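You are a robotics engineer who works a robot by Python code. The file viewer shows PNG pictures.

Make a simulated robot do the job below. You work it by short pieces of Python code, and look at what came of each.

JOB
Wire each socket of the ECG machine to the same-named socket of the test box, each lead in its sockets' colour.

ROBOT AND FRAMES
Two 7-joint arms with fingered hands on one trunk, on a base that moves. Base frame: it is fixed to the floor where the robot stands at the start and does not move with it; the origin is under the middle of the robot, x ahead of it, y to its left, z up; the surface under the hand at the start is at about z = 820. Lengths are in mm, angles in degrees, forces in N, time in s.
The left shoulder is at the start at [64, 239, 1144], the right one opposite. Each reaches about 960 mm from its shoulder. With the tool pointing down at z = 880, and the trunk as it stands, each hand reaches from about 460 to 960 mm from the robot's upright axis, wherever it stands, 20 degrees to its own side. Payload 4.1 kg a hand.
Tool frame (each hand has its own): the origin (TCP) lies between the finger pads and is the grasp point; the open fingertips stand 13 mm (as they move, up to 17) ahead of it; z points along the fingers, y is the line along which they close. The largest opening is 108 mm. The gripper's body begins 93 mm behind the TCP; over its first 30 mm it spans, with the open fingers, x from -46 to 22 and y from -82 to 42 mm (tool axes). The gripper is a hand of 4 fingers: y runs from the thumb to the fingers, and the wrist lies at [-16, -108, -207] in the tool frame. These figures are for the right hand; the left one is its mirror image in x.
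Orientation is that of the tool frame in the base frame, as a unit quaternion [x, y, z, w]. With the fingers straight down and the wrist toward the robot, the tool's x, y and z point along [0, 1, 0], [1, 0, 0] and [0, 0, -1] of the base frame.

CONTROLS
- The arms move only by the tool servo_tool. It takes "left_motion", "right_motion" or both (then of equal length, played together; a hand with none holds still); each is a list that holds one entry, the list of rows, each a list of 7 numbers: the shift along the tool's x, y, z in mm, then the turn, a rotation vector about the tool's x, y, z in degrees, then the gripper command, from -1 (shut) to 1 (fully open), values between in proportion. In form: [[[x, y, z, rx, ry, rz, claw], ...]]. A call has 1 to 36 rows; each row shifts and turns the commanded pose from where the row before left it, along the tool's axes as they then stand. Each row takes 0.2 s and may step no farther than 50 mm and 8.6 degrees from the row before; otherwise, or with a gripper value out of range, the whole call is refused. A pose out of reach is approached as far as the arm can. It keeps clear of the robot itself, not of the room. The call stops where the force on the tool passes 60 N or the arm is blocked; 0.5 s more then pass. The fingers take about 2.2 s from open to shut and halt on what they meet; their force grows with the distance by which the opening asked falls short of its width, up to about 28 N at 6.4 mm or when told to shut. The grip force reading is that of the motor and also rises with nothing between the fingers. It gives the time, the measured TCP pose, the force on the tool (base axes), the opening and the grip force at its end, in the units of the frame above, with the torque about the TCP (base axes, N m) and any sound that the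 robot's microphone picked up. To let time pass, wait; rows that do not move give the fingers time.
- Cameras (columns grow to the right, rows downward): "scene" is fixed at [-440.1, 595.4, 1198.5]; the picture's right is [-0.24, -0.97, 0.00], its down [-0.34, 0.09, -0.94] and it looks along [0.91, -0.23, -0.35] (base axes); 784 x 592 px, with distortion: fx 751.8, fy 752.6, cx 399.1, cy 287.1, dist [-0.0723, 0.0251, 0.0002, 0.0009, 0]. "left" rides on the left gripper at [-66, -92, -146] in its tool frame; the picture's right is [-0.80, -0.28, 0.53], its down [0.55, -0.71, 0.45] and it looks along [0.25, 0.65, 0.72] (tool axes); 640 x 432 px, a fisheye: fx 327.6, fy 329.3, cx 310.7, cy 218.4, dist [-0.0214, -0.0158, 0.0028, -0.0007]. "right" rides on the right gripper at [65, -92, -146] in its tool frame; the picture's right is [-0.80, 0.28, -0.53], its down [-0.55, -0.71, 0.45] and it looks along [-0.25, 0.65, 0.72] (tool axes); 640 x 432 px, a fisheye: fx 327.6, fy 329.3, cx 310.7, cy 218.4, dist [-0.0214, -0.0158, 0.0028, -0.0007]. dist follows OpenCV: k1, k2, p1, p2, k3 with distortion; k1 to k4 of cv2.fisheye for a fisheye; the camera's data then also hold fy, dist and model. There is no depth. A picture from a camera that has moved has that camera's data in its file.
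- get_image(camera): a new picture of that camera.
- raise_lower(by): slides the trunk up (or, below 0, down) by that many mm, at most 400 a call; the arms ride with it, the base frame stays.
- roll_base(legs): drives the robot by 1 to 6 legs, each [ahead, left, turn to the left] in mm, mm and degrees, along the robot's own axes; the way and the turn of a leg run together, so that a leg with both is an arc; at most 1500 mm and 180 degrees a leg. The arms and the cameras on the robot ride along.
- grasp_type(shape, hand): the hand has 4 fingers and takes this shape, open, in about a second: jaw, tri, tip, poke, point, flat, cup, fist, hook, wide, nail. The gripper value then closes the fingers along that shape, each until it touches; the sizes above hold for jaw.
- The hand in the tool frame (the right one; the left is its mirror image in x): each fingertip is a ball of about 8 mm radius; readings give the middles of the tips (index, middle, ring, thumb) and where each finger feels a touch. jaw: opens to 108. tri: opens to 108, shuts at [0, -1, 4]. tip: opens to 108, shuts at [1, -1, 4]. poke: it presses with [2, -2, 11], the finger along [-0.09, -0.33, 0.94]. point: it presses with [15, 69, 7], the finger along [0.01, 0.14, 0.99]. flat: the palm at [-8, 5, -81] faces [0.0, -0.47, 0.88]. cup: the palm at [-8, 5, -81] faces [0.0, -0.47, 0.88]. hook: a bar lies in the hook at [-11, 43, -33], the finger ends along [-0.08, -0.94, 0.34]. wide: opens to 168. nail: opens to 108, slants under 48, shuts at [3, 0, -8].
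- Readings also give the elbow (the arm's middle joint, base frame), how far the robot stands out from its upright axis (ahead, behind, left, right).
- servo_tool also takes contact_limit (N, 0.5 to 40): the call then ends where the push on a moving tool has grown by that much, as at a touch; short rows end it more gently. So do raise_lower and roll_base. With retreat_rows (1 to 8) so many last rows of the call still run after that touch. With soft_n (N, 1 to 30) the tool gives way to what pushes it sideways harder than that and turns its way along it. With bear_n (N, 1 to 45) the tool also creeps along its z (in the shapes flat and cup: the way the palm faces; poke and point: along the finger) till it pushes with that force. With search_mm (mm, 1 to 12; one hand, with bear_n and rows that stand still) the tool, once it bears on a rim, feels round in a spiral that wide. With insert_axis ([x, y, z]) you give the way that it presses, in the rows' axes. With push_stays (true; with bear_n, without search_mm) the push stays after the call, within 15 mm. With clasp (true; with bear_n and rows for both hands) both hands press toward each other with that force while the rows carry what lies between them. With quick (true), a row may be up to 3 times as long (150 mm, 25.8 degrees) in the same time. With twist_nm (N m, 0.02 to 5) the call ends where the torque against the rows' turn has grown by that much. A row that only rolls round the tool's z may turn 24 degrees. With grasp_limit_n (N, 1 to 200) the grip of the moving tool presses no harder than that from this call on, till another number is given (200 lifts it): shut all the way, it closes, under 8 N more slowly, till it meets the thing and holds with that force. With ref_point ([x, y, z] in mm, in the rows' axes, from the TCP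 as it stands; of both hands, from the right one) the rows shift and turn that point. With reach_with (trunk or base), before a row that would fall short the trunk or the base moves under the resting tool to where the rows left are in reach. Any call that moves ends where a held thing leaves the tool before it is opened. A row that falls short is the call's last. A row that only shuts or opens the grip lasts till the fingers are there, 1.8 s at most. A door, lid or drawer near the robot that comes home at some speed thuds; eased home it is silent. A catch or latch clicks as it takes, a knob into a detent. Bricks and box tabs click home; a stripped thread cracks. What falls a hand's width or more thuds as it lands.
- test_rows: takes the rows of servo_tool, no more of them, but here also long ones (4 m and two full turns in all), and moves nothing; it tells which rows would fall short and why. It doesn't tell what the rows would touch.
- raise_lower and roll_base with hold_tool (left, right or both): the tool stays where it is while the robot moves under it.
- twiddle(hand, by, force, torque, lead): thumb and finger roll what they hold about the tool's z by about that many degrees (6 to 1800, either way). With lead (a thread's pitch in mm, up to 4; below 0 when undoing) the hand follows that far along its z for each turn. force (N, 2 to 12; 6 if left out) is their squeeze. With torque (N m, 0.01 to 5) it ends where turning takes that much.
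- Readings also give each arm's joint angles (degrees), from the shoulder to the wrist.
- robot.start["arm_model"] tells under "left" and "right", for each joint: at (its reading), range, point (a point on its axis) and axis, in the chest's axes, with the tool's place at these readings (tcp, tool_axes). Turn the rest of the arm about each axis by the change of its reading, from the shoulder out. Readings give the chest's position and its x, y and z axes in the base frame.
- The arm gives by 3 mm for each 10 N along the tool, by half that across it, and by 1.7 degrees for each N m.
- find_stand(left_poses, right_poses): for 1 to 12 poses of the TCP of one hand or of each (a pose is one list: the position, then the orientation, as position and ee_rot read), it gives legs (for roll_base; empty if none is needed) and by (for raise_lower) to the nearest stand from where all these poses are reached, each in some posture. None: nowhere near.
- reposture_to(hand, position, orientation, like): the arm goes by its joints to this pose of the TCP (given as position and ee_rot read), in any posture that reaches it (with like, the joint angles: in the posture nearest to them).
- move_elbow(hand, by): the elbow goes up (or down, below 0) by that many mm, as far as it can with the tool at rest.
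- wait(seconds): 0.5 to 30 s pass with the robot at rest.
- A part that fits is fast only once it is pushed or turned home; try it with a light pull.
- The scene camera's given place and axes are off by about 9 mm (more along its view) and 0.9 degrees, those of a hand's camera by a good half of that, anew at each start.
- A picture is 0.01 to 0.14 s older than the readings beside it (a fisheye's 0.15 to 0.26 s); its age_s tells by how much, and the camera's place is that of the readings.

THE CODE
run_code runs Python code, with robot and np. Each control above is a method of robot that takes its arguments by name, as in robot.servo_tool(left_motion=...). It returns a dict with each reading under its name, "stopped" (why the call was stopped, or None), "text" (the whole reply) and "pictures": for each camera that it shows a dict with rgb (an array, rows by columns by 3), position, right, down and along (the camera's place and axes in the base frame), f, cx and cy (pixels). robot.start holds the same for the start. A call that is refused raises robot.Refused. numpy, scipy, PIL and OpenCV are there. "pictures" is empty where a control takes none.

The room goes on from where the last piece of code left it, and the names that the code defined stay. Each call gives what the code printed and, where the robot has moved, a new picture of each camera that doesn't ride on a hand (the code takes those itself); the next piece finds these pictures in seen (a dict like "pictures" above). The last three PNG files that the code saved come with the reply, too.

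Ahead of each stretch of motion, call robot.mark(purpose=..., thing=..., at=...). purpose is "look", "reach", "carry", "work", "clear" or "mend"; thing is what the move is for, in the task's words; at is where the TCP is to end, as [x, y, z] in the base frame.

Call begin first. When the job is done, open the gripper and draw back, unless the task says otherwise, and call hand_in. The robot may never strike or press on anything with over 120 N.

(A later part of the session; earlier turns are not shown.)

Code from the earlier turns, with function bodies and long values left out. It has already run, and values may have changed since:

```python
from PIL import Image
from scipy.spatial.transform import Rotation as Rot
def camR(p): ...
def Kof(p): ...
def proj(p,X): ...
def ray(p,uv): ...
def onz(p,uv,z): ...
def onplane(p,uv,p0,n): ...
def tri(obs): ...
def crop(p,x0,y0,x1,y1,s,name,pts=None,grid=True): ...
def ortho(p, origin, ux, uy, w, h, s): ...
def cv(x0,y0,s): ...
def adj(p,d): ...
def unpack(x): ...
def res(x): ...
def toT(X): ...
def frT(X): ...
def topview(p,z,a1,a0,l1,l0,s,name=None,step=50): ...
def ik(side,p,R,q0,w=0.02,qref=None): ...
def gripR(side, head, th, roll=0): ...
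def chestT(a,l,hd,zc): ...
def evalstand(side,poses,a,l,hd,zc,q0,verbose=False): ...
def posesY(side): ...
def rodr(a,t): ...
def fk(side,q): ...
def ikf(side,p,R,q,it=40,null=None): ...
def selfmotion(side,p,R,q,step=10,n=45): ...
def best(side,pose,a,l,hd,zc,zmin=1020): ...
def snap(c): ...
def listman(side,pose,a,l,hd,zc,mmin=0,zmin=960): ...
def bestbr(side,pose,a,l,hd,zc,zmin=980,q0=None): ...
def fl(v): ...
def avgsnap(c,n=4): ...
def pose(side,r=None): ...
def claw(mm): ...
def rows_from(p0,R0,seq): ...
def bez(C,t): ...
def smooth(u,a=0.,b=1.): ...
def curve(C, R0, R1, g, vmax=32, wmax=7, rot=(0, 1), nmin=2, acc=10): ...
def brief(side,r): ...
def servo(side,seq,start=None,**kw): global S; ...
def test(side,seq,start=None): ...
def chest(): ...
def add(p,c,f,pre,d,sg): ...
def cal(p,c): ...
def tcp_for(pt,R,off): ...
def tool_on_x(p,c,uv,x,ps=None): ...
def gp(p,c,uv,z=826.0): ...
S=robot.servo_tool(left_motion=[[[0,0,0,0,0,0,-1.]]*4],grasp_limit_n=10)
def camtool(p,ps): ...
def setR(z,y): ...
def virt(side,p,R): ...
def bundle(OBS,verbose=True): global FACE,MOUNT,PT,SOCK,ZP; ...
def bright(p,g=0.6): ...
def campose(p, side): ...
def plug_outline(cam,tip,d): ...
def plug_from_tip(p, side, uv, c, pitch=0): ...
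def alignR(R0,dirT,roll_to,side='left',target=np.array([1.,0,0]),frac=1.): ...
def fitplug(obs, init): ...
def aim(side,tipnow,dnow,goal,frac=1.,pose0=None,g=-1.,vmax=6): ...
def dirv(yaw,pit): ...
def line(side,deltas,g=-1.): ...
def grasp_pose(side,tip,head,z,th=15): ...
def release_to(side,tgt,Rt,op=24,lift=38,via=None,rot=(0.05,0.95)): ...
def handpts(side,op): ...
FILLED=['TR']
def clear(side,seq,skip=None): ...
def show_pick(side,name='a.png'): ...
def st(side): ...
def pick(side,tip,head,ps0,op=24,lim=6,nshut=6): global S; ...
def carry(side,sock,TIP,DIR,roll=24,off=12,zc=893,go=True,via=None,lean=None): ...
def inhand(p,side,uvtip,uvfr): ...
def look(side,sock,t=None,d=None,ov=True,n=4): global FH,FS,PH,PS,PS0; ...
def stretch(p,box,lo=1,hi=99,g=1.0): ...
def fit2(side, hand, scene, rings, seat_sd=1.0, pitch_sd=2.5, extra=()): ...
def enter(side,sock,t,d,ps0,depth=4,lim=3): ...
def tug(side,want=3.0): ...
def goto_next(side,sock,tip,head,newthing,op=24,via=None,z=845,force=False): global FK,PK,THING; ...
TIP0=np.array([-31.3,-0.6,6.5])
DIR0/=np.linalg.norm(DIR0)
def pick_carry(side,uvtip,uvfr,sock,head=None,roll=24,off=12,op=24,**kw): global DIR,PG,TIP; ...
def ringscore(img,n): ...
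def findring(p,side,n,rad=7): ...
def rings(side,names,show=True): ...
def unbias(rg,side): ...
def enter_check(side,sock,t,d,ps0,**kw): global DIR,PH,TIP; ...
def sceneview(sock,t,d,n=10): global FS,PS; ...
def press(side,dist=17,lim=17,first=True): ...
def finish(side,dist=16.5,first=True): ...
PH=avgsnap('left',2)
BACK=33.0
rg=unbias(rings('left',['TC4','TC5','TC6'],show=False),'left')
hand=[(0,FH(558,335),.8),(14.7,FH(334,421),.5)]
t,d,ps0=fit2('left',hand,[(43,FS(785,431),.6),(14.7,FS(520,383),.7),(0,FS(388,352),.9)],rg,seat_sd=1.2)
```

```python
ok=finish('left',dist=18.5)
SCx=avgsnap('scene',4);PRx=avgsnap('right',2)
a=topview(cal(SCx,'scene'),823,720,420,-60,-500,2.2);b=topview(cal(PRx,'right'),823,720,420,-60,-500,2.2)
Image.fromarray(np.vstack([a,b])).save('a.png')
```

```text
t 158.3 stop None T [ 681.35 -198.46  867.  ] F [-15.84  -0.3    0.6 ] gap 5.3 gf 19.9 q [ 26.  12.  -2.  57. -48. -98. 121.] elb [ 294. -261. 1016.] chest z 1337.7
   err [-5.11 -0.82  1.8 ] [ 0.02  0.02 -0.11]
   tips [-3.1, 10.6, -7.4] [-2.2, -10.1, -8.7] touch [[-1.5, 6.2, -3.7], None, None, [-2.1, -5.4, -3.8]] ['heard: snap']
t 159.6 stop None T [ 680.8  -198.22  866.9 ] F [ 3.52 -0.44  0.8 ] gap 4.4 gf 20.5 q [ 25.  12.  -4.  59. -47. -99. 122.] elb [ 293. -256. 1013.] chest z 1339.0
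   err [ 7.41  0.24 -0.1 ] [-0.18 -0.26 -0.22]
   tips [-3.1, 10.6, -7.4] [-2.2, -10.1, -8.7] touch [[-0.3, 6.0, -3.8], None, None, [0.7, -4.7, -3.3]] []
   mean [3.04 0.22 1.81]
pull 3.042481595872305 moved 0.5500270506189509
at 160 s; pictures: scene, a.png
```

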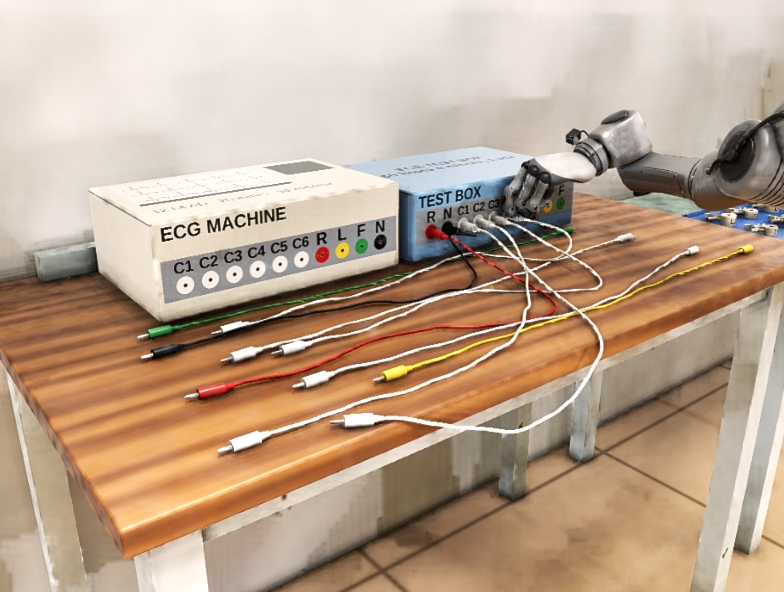

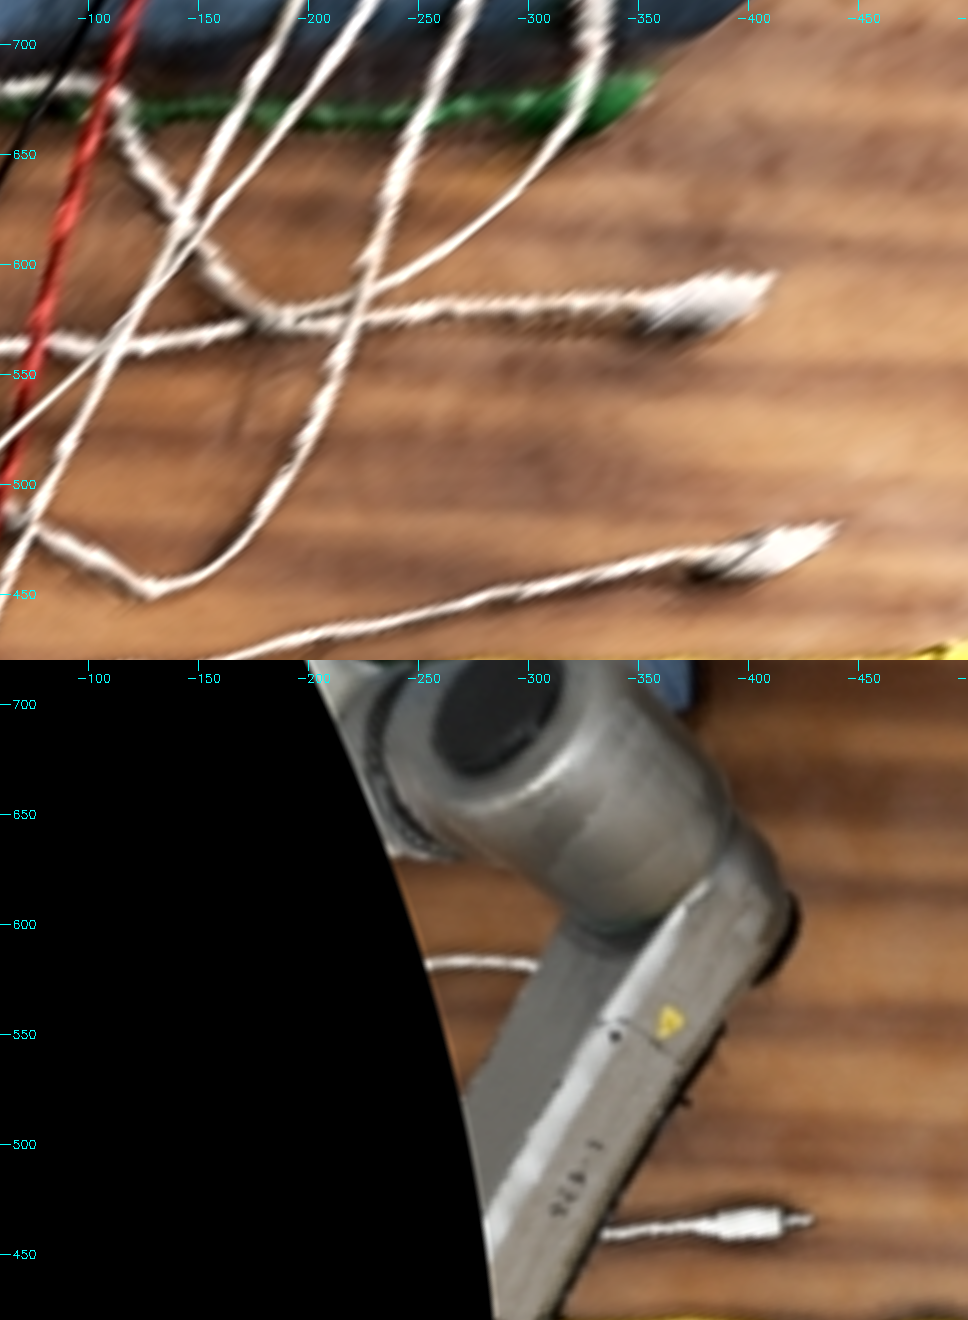

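```python
Rr=gripR('left',-90,15,roll=7)
print(Rr)
if (Rr@np.array([0,1,0]))[2]>0:Rr=gripR('left',-90,15,roll=-7)
IT=np.array([-0.1,61,3.3]);TT=np.array([7.1,-61.4,2.7])
hover=tcp_for([679,-319.5,868],Rr,IT);print(hover,'thumb',hover+Rr@TT)
seq=release_to('left',hover,Rr,via=[590,-300,915],rot=(0.05,0.85))
n=len(seq)
seq=[(p,R,g if i<n-11 else 1.0) for i,(p,R,g) in enumerate(seq)]
def handpts(side,op):
    h=max(op,8)/2+8
    if op>60:
        pts=[('itip',(0,61,3.3),8.5),('iDIP',(-3,56,-16),8.5),('iPIP',(-8,48,-40),9),('ttip',(7,-61,3),10),('tIP1',(0,-60,-20),9),('tIP2',(10,-60,-20),9),('tMCP1',(-4,-50,-52),10),('tMCP2',(8,-50,-52),10)]
    else:
        pts=[('itip',(-2,h,-8),8),('iDIP',(-4,h+17,-19),8),('iPIP',(-9,max(h+26,38),-40),9),('ttip',(0,-h,-9),9),('tIP1',(-5,-h-20,-16.5),8),('tIP2',(5,-h-20,-16.5),8),('tMCP1',(-6,-33,-50),10),('tMCP2',(6,-33,-50),10)]
    pts+=[('iMCP',(-13,33,-75),13),('mPIP',(10,35,-28),9),('rPIP',(29,33,-33),9),('rMCP',(33,33,-72),13),('palm',(12,-20,-105),36),('cam',(-65,-94,-152),24),('flange',(14,-70,-155),45),('wrist',(16,-108,-207),62)]
    sg=1 if side=='left' else -1
    return [(n,np.array([p[0]*sg,p[1],p[2]],float),r) for n,p,r in pts]
cl=clear('left',seq[5:]);print(n,cl,test('left',seq).split('\n')[0])
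if ok and cl['box'][0]>3:
    robot.mark(purpose="clear",thing="white lead's plug in socket C4",at=fl(frT(seq[4][0])))
    servo('left',seq[:5]);FILLED.append('TC4')
    THING="green lead's plug"
    robot.mark(purpose="reach",thing=THING,at=fl(frT(hover)))
    servo('left',seq[5:],start=seq[4][:2]);st('left')
    PK=avgsnap('left',2);ch=cal(PK,'left');p0,R0=campose(PK,'left')
    crop(bright(PK,.8),230,150,400,300,6,'a.png',pts=np.r_[plug_outline(ch,PT['tg'],dirv(-88,0))[:3],proj(ch,frT([PT['TF'],PT['TL'],p0+R0@np.array(S['left_fingertips'][0])]))]);FK=cv(230,150,6)
    SCx=avgsnap('scene',3);crop(SCx,490,165,630,260,6,'b.png')
```

```text
[[ 0.03  0.99  0.12]
 [ 0.97  0.   -0.26]
 [-0.26  0.12 -0.96]]
[ 618.84 -318.55  878.57] thumb [ 557.36 -312.39  881.64]
23 {'box': (np.float64(8.2), 'itip', 17), 'plug': (np.float64(29.1), 'itip', 0, 'TC3')} every row is in reach
t 161.1 stop None T [ 675.64 -202.3   878.1 ] F [-1.13  0.16 -1.3 ] gap 24.6 gf 0.0 q [  25.   12.   -4.   62.  -48. -101.  120.] elb [ 289. -261. 1011.] chest z 1339.3
   err [-2.14  1.44 -0.95] [0.13 0.17 0.17]
t 165.2 stop None T [ 616.81 -319.02  877.  ] F [-0.14  0.17  0.4 ] gap 105.4 gf 0.0 q [  8.  28.  -6. 104.  20. -76.  44.] elb [ 232. -112. 1007.] chest z 1339.2
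   err [-2.03 -0.47 -1.57] [0.37 0.25 0.05]
   tips [-0.2, 61.2, 2.5] [7.0, -60.3, 2.0] touch None []
at 165 s; pictures: scene, a.png, b.png
```

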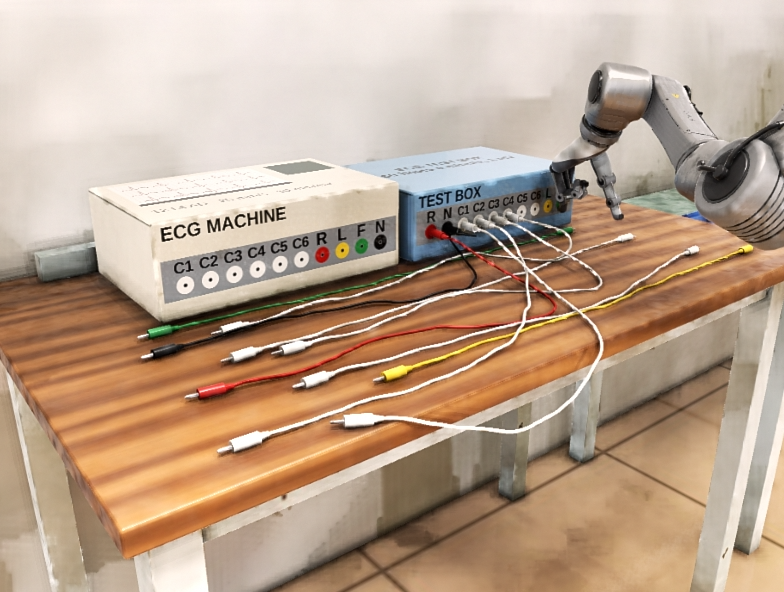

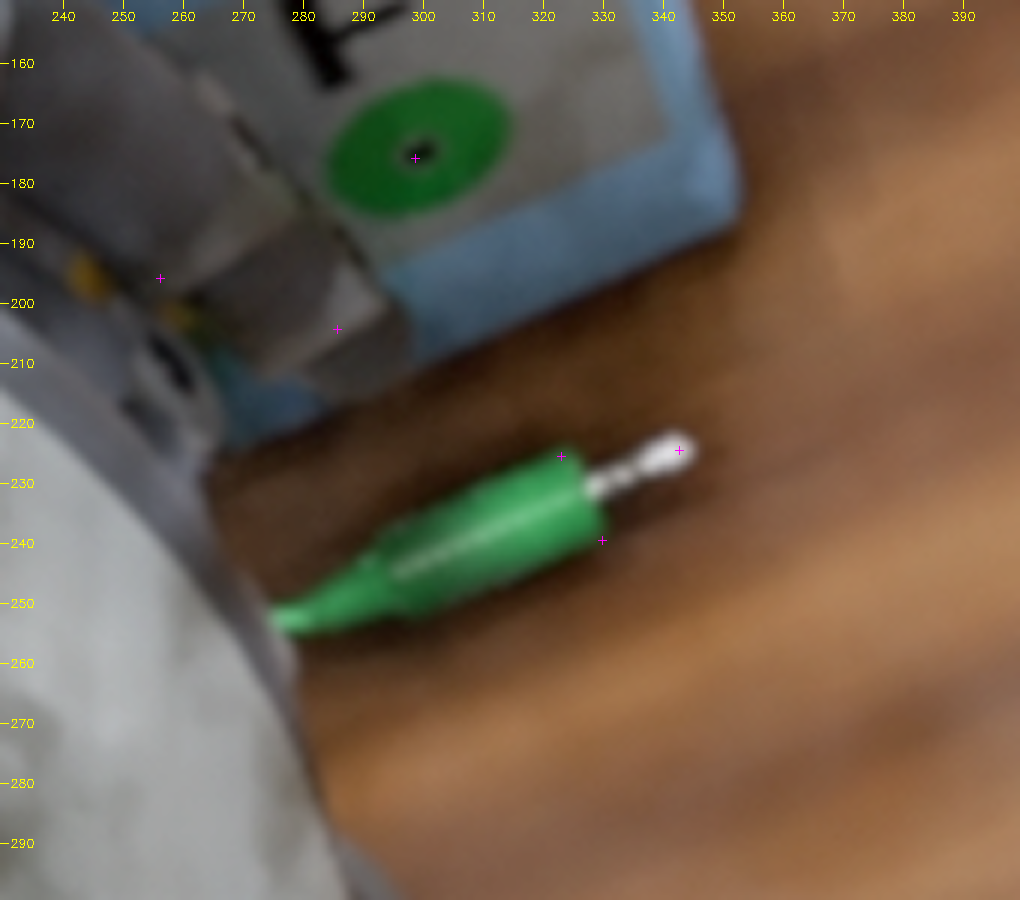

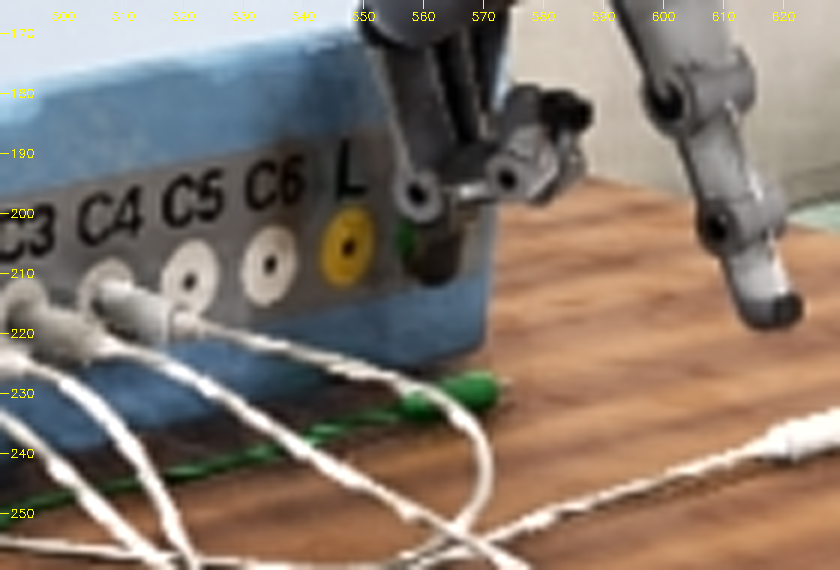

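```python
ps0=campose(PK,'left');print(ps0[0],pose('left')[0])
pa=((ps0[0]+pose('left')[0])/2,ps0[1])
IT=np.array([-0.2,61.1,3.0])
down=tcp_for([683.3,-320.5,830.5],Rr,IT)
seq=curve([pa[0],down+[0,0,28],down+[0,0,14],down],pa[1],Rr,1.0,vmax=5,acc=5)
robot.mark(purpose="reach",thing=THING,at=fl(frT(down)))
servo('left',seq,start=pa,contact_limit=4);st('left')
if S['stopped'] is None or pose('left')[0][2]<down[2]+3:
    p0,R0=pose('left')
    robot.mark(purpose="work",thing="green lead's plug, drawn clear of the test box",at=fl(frT(p0+[-33,0,0])))
    up=0.5 if S['stopped'] else 0
    servo('left',line('left',[[-a,0,up] for a in (3,8,14,20,26,31,33)],g=1.0));st('left')
PK=avgsnap('left',2);ch=cal(PK,'left')
crop(bright(PK,.8),230,150,400,300,5,'a.png');FK=cv(230,150,5)
SCx=avgsnap('scene',3);crop(SCx,510,185,650,265,6,'b.png');
```

```text
[ 617.28 -319.45  877.13] [ 616.81 -319.02  877.  ]
t 167.3 stop None T [ 621.9  -317.85  842.  ] F [-0.04 -0.09  0.8 ] gap 105.4 gf 0.2 q [  8.  26.  -7.  99.  19. -70.  43.] elb [ 226. -120. 1001.] chest z 1339.2
   err [-1.1   1.68  1.23] [-0.13 -0.22  0.14]
   tips [-0.2, 61.2, 2.5] [7.0, -60.3, 2.0] touch None []
t 169.0 stop None T [ 589.86 -319.27  841.4 ] F [ 0.38 -0.38  0.7 ] gap 105.4 gf 0.0 q [  4.  25.  -8. 104.  17. -71.  44.] elb [ 198. -114.  994.] chest z 1339.2
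   err [ 0.97 -1.42 -0.6 ] [ 0.09  0.06 -0.01]
   tips [-0.2, 61.2, 2.5] [7.0, -60.3, 2.0] touch None []
at 169 s; pictures: scene, a.png, b.png
```

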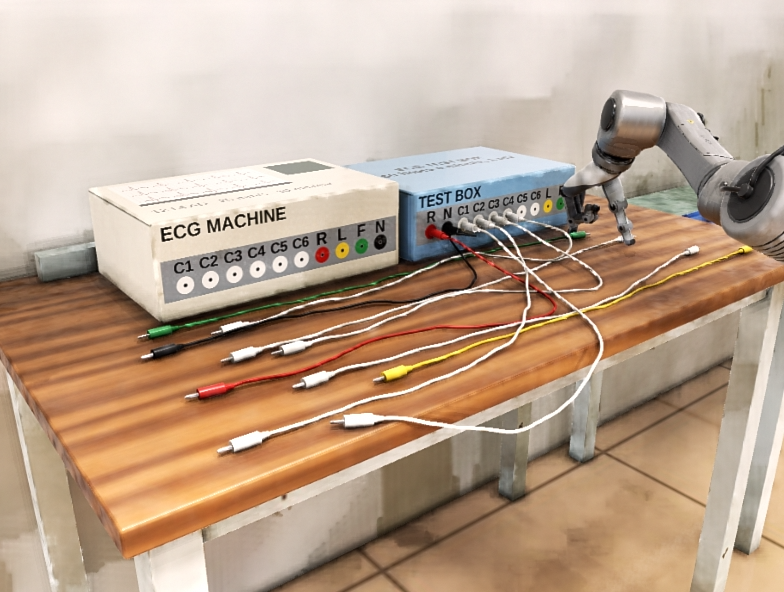

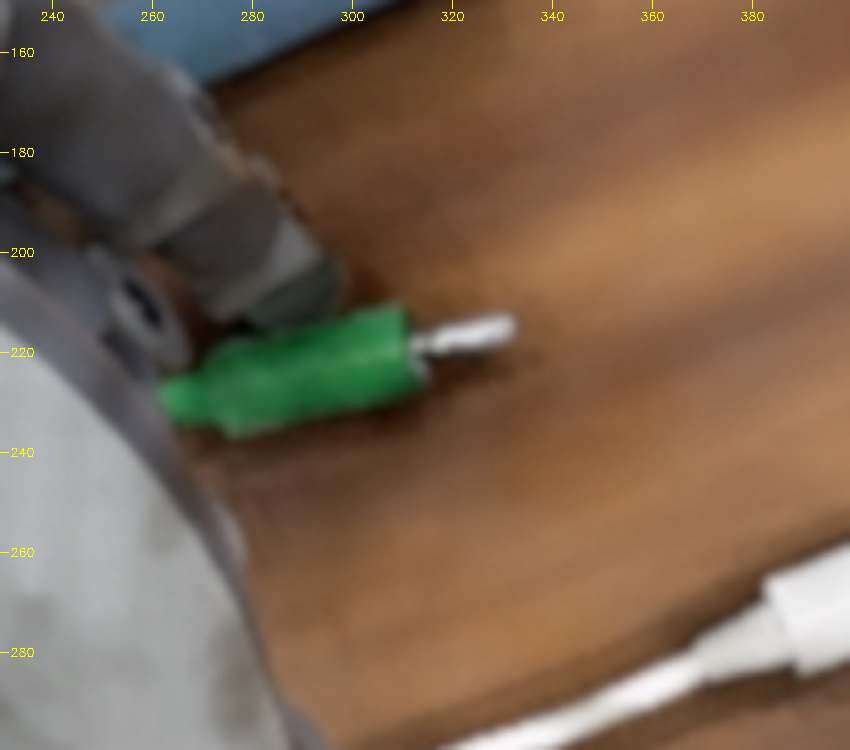

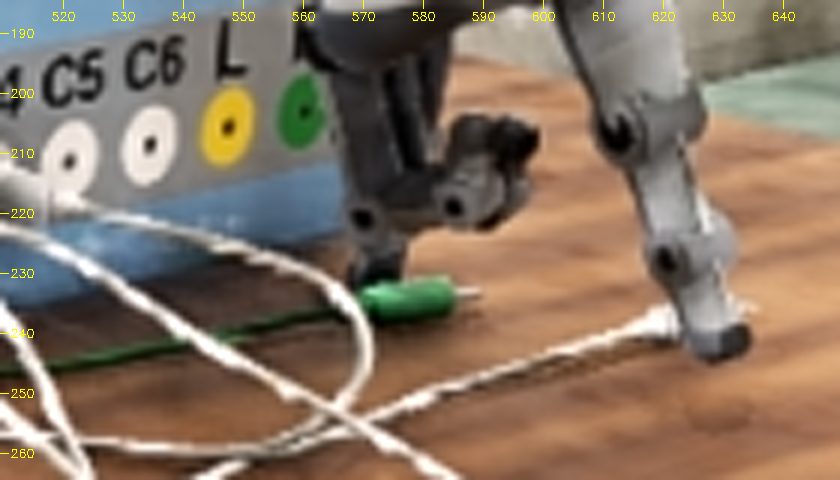

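```python
tip=gp(PK,'left',FK(516,326),825.6);rear=gp(PK,'left',FK(215,392),825.6);h=np.degrees(np.arctan2(*(tip-rear)[[1,0]]));print(tip,rear,h)
tgt,Rp=grasp_pose('left',tip,h,845)
p0,R0=pose('left')
rv=Rot.from_matrix(Rp@R0.T).as_rotvec()
seq=[(p0+[2,0,7],R0,1.0)]
for i,u in enumerate(np.linspace(0,1,11)[1:]):
    w=smooth(u,0.1,1.0);q=p0+(tgt-p0)*w+[2*(1-w),0,0];q[2]=np.interp(u,[0,.2,.6,1],[848,856,853,845])
    seq.append((q,Rot.from_rotvec(rv*w).as_matrix()@R0,claw(max(24,108-10*(i+1)))))
print(clear('left',seq))
robot.mark(purpose="reach",thing=THING,at=fl(frT(tgt)))
servo('left',seq);st('left')
def hoverpic(side,tip,head):
    global PK,FK
    PK=avgsnap(side,2);x0=270 if side=='left' else 215
    crop(bright(PK,.8),x0,220,x0+140,320,6,'a.png',pts=plug_outline(cal(PK,side),np.r_[tip[:2],825.6],dirv(head,0))[:3]);FK=cv(x0,220,6)
hoverpic('left',tip,h)
```

```text
[ 630.2  -347.24  825.6 ] [ 640.51 -305.83  825.6 ] -103.98351525120712
{'box': (np.float64(0.4), 'rMCP', 10), 'plug': (np.float64(64.7), 'rMCP', 0, 'TC4')}
t 171.7 stop None T [ 639.17 -315.78  846.4 ] F [ 0.21  0.24 -0.5 ] gap 20.7 gf 0.1 q [  7.  32.  -9.  97.  30. -59.  29.] elb [ 235.  -85. 1019.] chest z 1339.5
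   err [ 1.06 -0.31  1.4 ] [-0.18  0.24 -0.18]
   tips [-2.8, 14.1, -9.3] [-1.0, -16.8, -10.3] touch None []
at 172 s; pictures: scene, a.png
```

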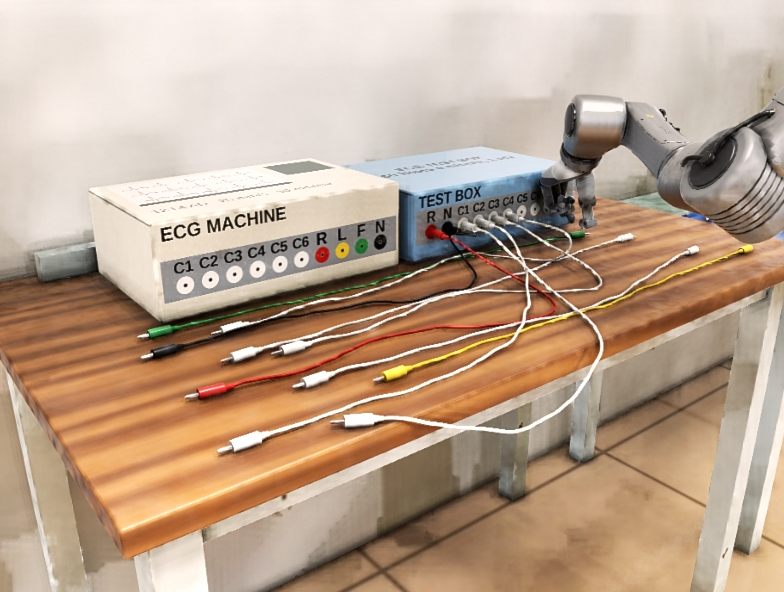

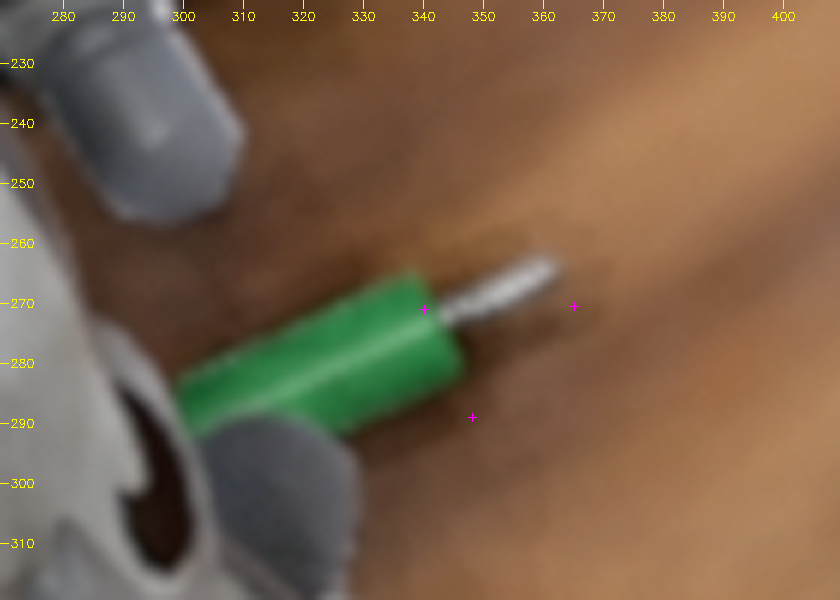

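```python
tip=gp(PK,'left',FK(562,265),825.6);fr=gp(PK,'left',FK(438,320),825.6);rear=gp(PK,'left',FK(195,428),825.6);h=np.degrees(np.arctan2(*(tip-rear)[[1,0]]));print(tip,fr,h)
g=fr-dirv(h,0)*18.3+[-1.5,0,0];print(g)
tip2=g+dirv(-92,0)*BACK
tg_,R_=grasp_pose('left',tip2,-92,819.5);print(clear('left',[(tg_,R_,claw(24))]))
pick('left',tip2,-92,campose(PK,'left'))
PG=avgsnap('left',2);crop(bright(PG,.8),280,225,380,295,5,'c.png')
TIP=TIP0.copy();DIR=DIR0.copy()
if 6<S['left_finger_gap']<10.5:
    if carry('left','TF',TIP,DIR,off=16,via=[600,-335,893]):look('left','TF')
```

```text
[ 634.81 -349.13  825.6 ] [ 638.31 -335.62  825.6 ] -103.85936804112012
[ 641.19 -317.85  825.6 ]
{'box': (np.float64(-0.5), 'iPIP', 0), 'plug': (np.float64(51.1), 'rMCP', 0, 'TC4')}
t 173.0 stop None T [ 638.41 -317.52  820.6 ] F [-4.35 -0.72  2.  ] gap 23.6 gf 0.1 q [  6.  25.  -7.  95.  16. -58.  39.] elb [ 212. -119.  996.] chest z 1338.8
   err [-2.78  0.59 -0.9 ] [-0.15 -0.44 -0.12]
t 175.7 stop None T [ 640.97 -315.15  818.9 ] F [0.34 0.29 3.  ] gap 9.1 gf 6.3 q [  6.  25.  -7.  94.  16. -58.  39.] elb [ 216. -124.  994.] chest z 1339.5
   tips [-2.9, 11.5, -8.1] [-1.5, -11.7, -8.9] touch [[-0.4, 5.9, -4.9], None, None, [-1.8, -6.3, -6.5]] []
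25 {'box': (np.float64(7.1), 'rMCP', 2), 'plug': (np.float64(48.8), 'rMCP', 0, 'TC4')} every row is in reach
t 181.6 stop None T [ 647.65 -337.37  865.1 ] F [-0.43 -0.25 -0.8 ] gap 6.9 gf 3.0 q [  33.    1.   -8.   49.  -49. -108.  129.] elb [ 297. -348. 1034.] chest z 1339.8
   err [ 0.08 -1.15 -0.71] [-0.01  0.04  0.29]
   tips [-3.8, 10.8, -6.7] [-1.5, -11.7, -8.9] touch [[-2.4, 5.1, -6.7], None, None, [-3.4, -5.9, -6.0]] []
predicted socket - tip [15.16  1.19  1.53] [ 1.  0. -0.]
at 182 s; pictures: scene, c.png, a.png, b.png
```

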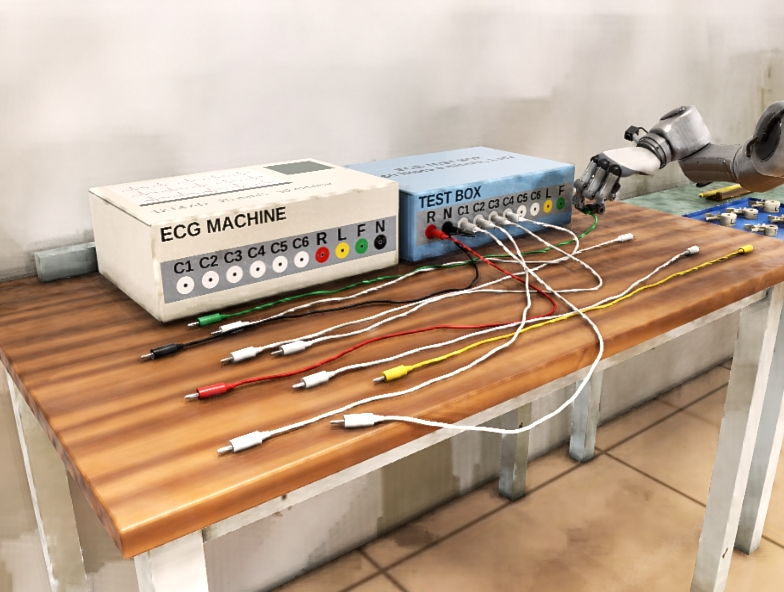

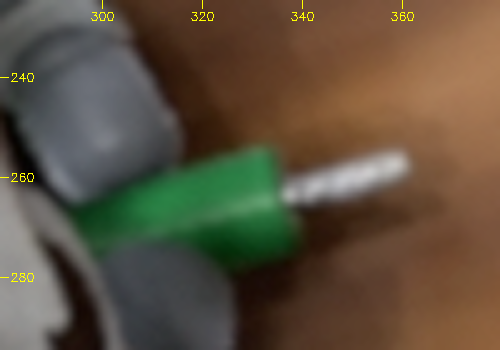

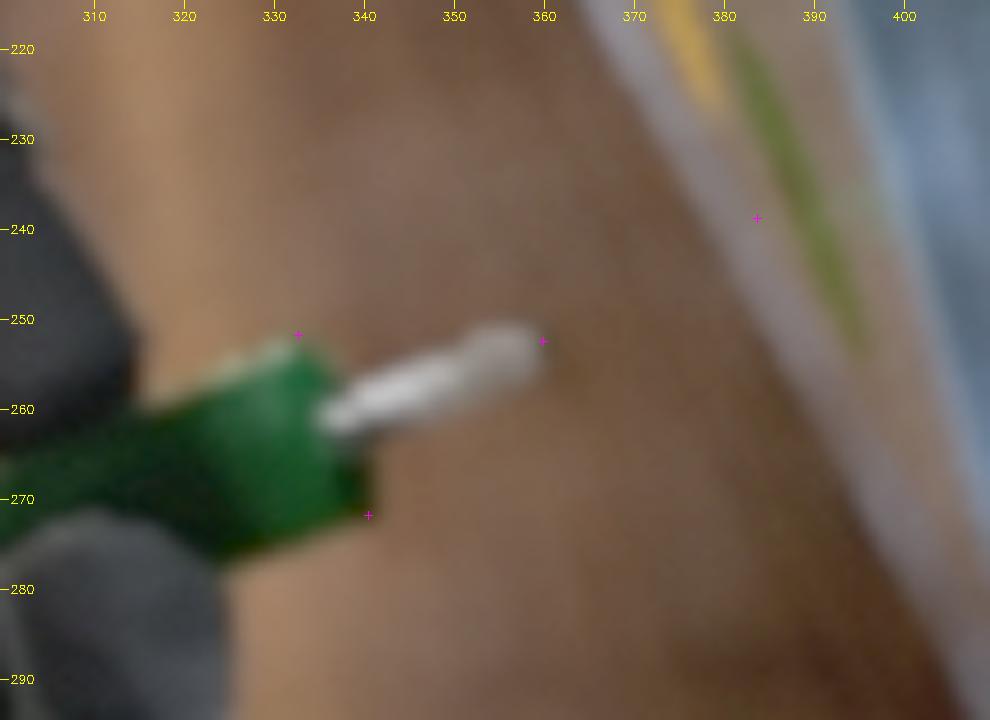

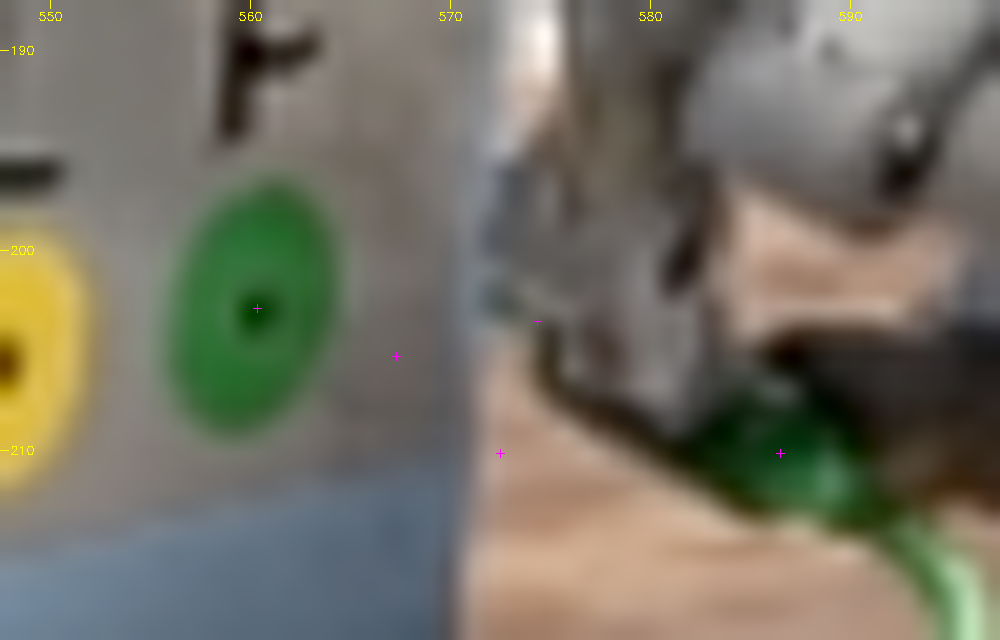

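```python
rg={'TF':FH(797,195)}
r_=findring(PH,'left','TL');print(r_);rg['TL']=r_[0]+np.array([-0.3,0.1])
hand=[(0,FH(546,345),.8),(14.7,FH(338,430),.5)]
t,d,ps0=fit2('left',hand,[(43,FS(785,460),.5),(14.7,FS(570,337),.8)],rg,seat_sd=1.5,pitch_sd=10);print(PT['TF']-t)
sceneview('TF',t,d)
crop(bright(PH,.55),310,235,370,285,12,'a.png',pts=plug_outline(cal(PH,'left'),t-(ps0[0]-PS0[0]),d));
```

```text
(array([372.64, 210.83]), array([ 4. , -2.6]), np.float64(81.2487494177495))
tip [ 678.17 -345.68  871.1 ] yaw,pitch [-11.95   7.19] cam off [-2.69 -0.33 -0.23] sd [0.37 1.81 1.27 2.69 2.13] 
res [ 1.5 -0.3 -0.9 -0.1 -0.2  0.5  0.7  1.  -0.6  0.2 -0.2  0.7 -2.7 -0.3 -0.2 -0.1 -0.6 -1.2] 
in tool [-33.59  -5.98  -0.98] [-0.98 -0.19  0.06] seat [ 0.    0.37 -2.92]
[17.29  9.61 -3.18]
at 182 s; pictures: b.png, a.png
```

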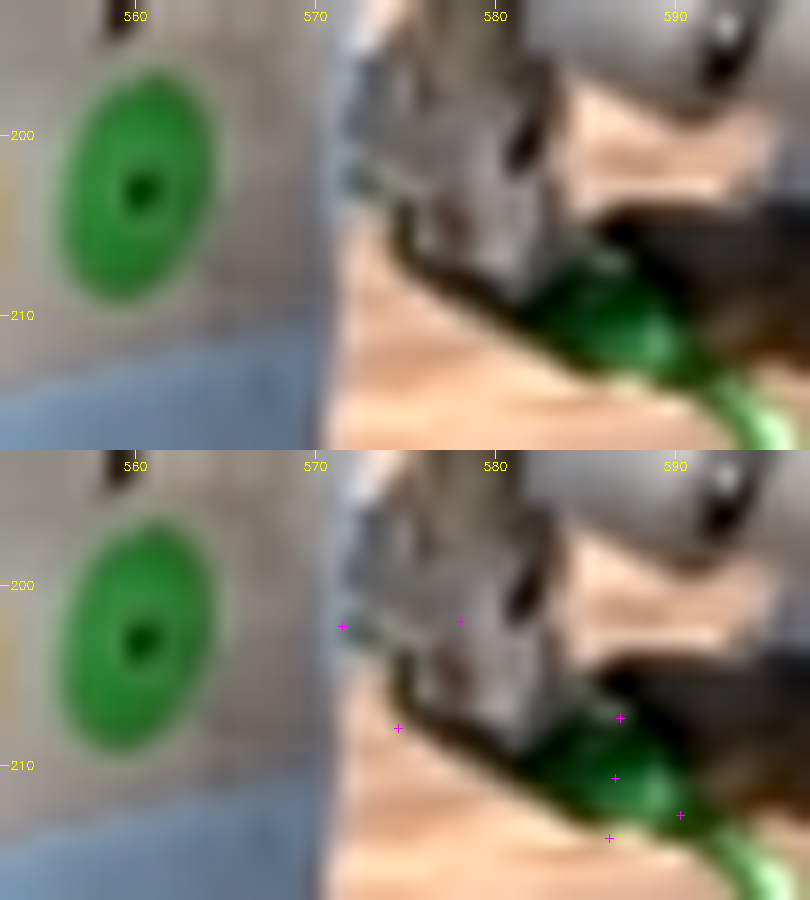

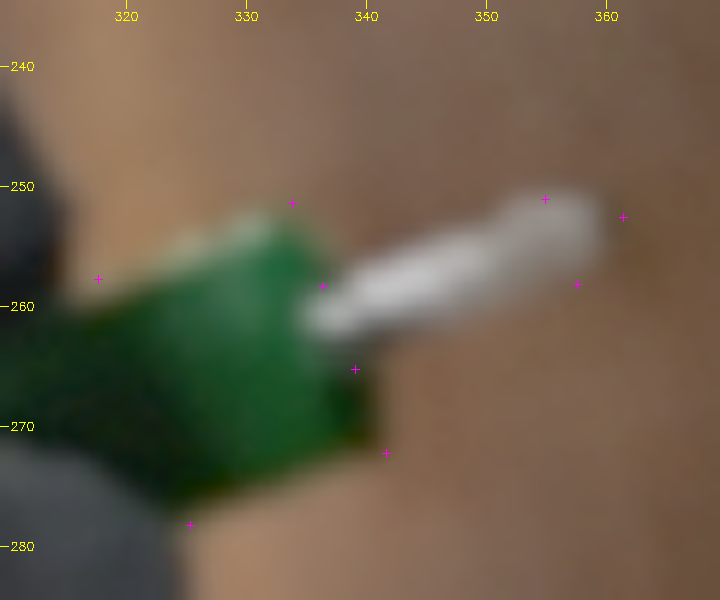

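```python
t,d,ps0=fit2('left',hand,[(43,np.array([586.7,210.5]),.5),(14.7,np.array([576.6,204.2]),.5),(0,np.array([571.9,201.6]),1.)],rg,seat_sd=1.5,pitch_sd=12);print(PT['TF']-t)
TIP=ps0[1].T@(t-ps0[0]);DIR=ps0[1].T@d
for frac,roll in [(1,22),(0.75,22),(1,12)]:
    Ri=alignR(ps0[1],DIR,roll,frac=frac);tgt=tcp_for(PT['TF']-[8,0,0],Ri,TIP)
    seq=curve([ps0[0],tgt],ps0[1],Ri,-1.,vmax=5,wmax=3.5,acc=5);seq2=seq+[(tgt+[a,0,0],Ri,-1.) for a in (10,22.7)]
    print(frac,roll,Ri@DIR,clear('left',seq2),test('left',seq2,start=ps0).split('\n')[0])
```

```text
tip [ 678.12 -347.19  872.2 ] yaw,pitch [-13.97   8.7 ] cam off [-2.68 -0.36 -0.2 ] sd [0.35 1.03 0.73 1.89 1.54] 
res [ 1.4 -0.4 -0.8 -0.1 -0.4  0.4  0.7  0.9  0.2  0.  -0.7  0.3 -0.2  0.8 -2.7 -0.4 -0.2 -0.2 -0.8 -1.2] 
in tool [-33.89  -6.89  -2.53] [-0.98 -0.2   0.02] seat [ 0.    0.19 -3.13]
[17.35 11.12 -4.28]
1 22 [ 1.  0. -0.] {'box': (np.float64(0.9), 'tIP1', 6), 'plug': (np.float64(104.1), 'iDIP', 6, 'TC4')} every row is in reach
0.75 22 [ 1.   -0.06  0.04] {'box': (np.float64(2.8), 'tIP1', 5), 'plug': (np.float64(102.1), 'iDIP', 5, 'TC4')} every row is in reach
1 12 [ 1.  0. -0.] {'box': (np.float64(-0.5), 'tMCP1', 8), 'plug': (np.float64(99.3), 'iDIP', 8, 'TC4')} every row is in reach
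at 182 s; pictures: scene
```

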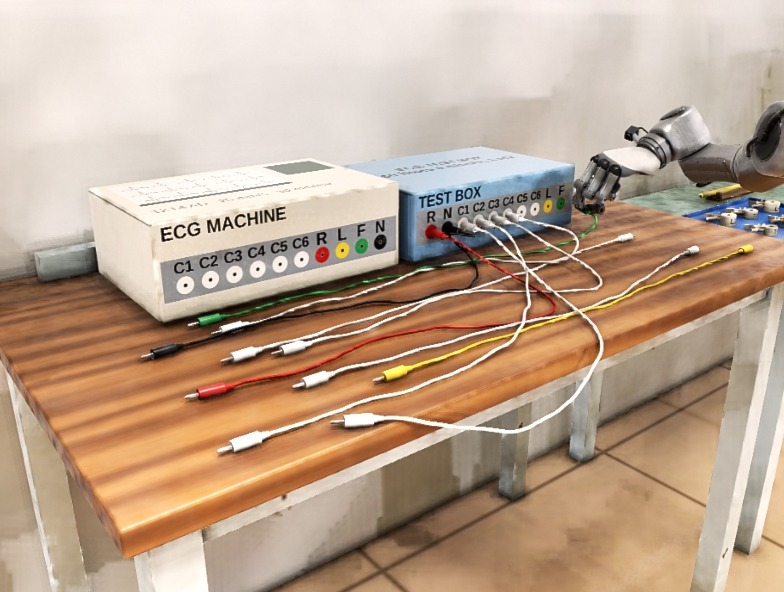

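```python
Ri=alignR(ps0[1],DIR,22,frac=0.75);tgt=tcp_for(PT['TF']-[9,0,0],Ri,TIP)
seq=curve([ps0[0],tgt],ps0[1],Ri,-1.,vmax=5,wmax=3.5,acc=5)
servo('left',seq,start=ps0);st('left')
look('left','TF',n=8)
```

```text
t 183.0 stop None T [ 655.63 -331.57  864.6 ] F [-0.25  0.43 -0.3 ] gap 6.9 gf 2.4 q [  43.    2.   -1.   34.  -42. -111.  132.] elb [ 341. -377. 1078.] chest z 1339.8
   err [3.42 1.45 1.07] [-0.03  0.22  0.22]
   tips [-3.8, 10.8, -6.7] [-1.5, -11.7, -8.9] touch [[-1.6, 5.3, -6.1], None, None, [-2.2, -6.1, -6.3]] []
predicted socket - tip [ 6.08 -1.42 -0.99] [ 1.   -0.06  0.04]
at 183 s; pictures: scene, a.png, b.png
```

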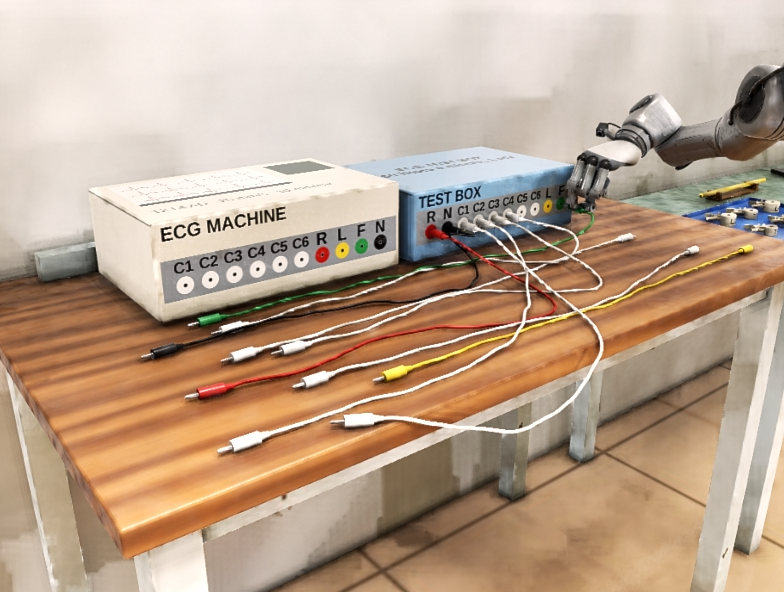

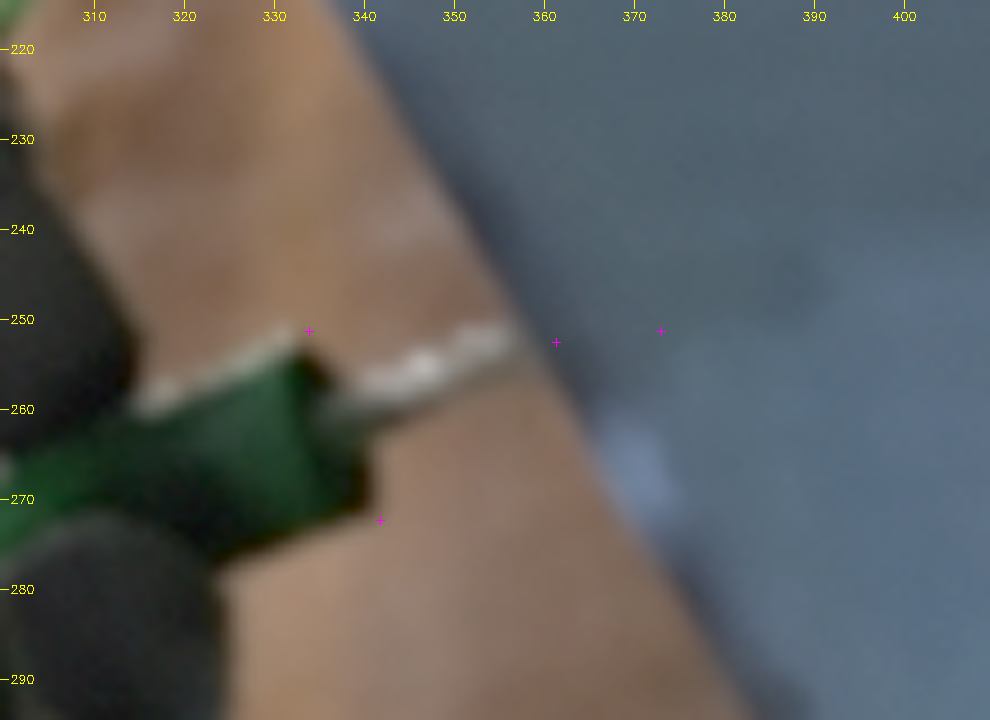

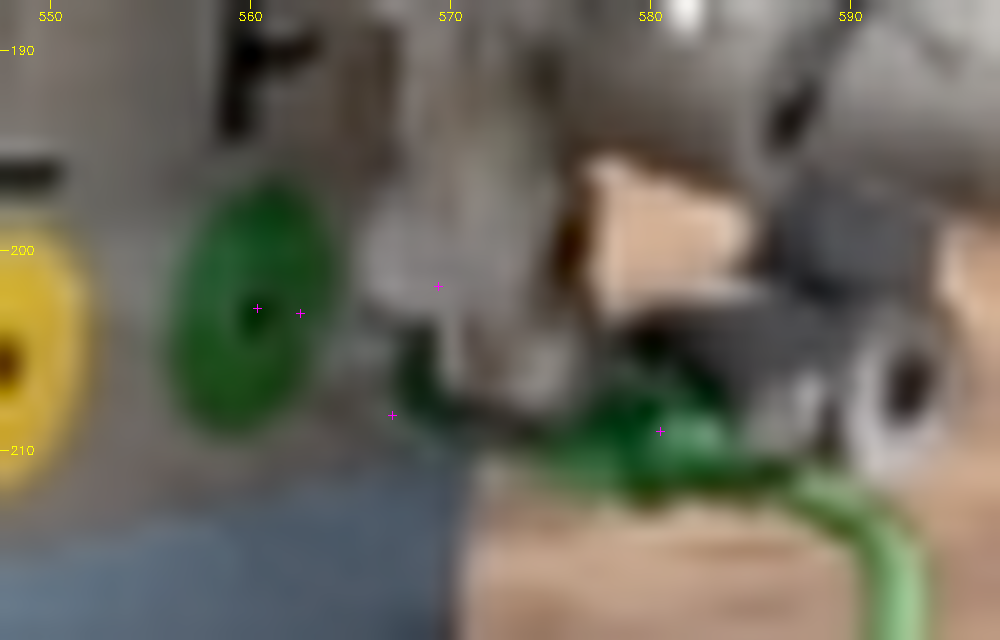

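```python
ps0=(PS0[0]+[-2.6,0,0],PS0[1])
t=PT['TF']+[-8.6,0.9,-0.3]
enter_check('left','TF',t,dirv(0,0),ps0,depth=4.5)
sceneview('TF',PT['TF']+[4.5,0,0],dirv(-3,1),n=6)
```

```text
t 185.0 stop None T [ 668.22 -334.22  865.5 ] F [-1.34  0.69  0.9 ] gap 6.3 gf 3.5 q [  47.    2.   -0.   28.  -40. -108.  134.] elb [ 353. -384. 1100.] chest z 1339.8
   err [ 2.61 -1.66  0.52] [-0.05 -0.05  0.11]
   tips [-2.9, 9.4, -8.3] [-1.6, -10.5, -9.3] touch [[0.7, 5.7, -1.8], None, None, [-0.1, -6.3, -1.9]] []
at 185 s; pictures: scene, a.png, b.png
```

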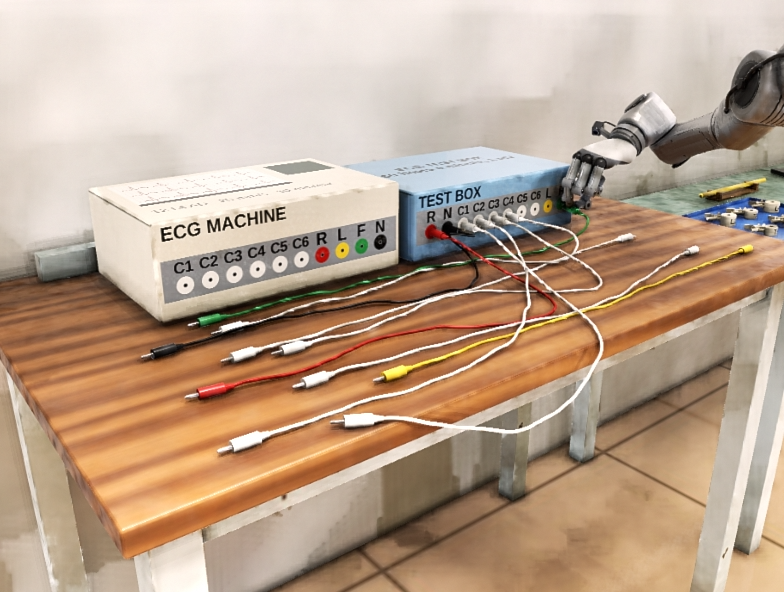

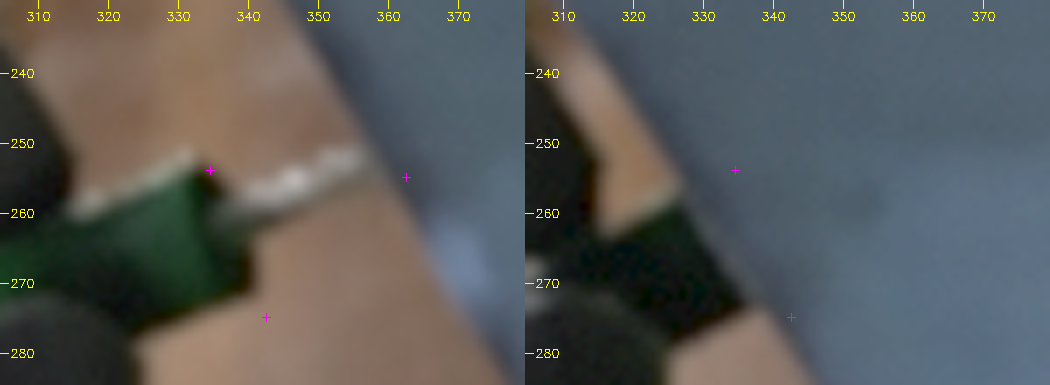

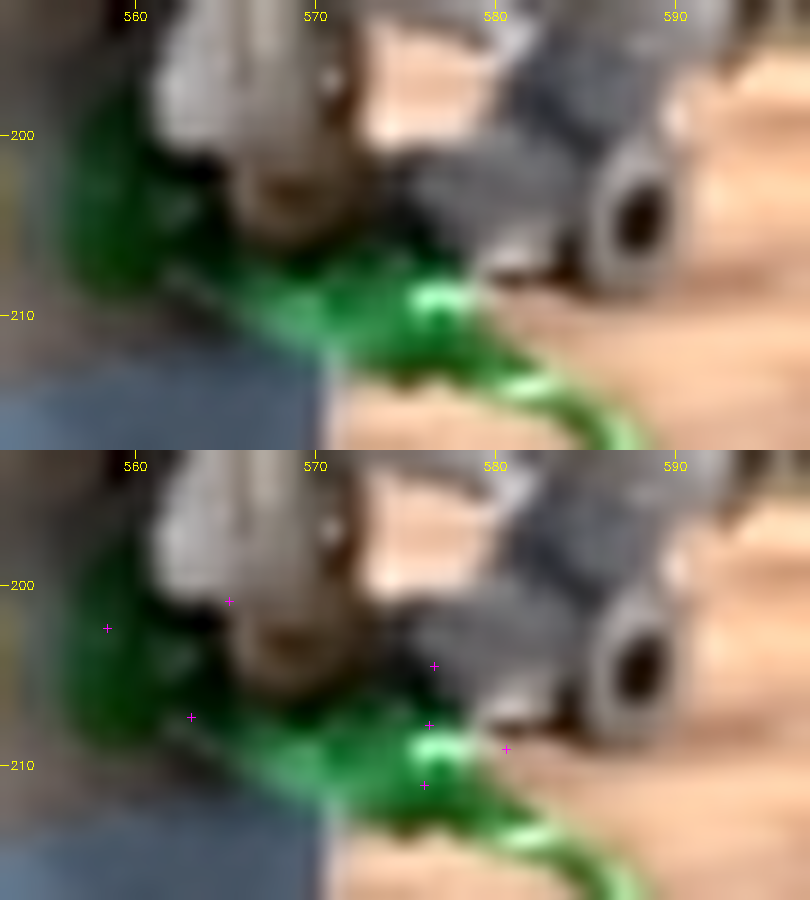

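```python
robot.mark(purpose="mend",thing="green lead's plug in socket F",at=fl(frT(pose('left')[0]+[5,-1.3,3.8])))
servo('left',line('left',[[0.7,-0.5,1.5],[1.5,-1,3],[2.5,-1.3,3.8],[4,-1.3,3.8],[5,-1.3,3.8]]),contact_limit=4);st('left')
sceneview('TF',PT['TF']+[9,0,0],dirv(0,0),n=6)
PH=avgsnap('left',2);crop(bright(PH,.55),275,225,365,295,6,'a.png');
```

```text
t 187.4 stop None T [ 670.7  -334.54  870.3 ] F [-0.18  0.08 -0.2 ] gap 0.8 gf 2.6 q [  47.    3.   -0.   28.  -40. -109.  133.] elb [ 356. -383. 1101.] chest z 1339.8
   err [-2.52  0.98  1.  ] [-0.13 -0.1  -0.02]
   tips [-2.5, 6.5, -8.1] [-2.6, -8.1, -10.1] touch None []
at 187 s; pictures: scene, b.png, a.png
```

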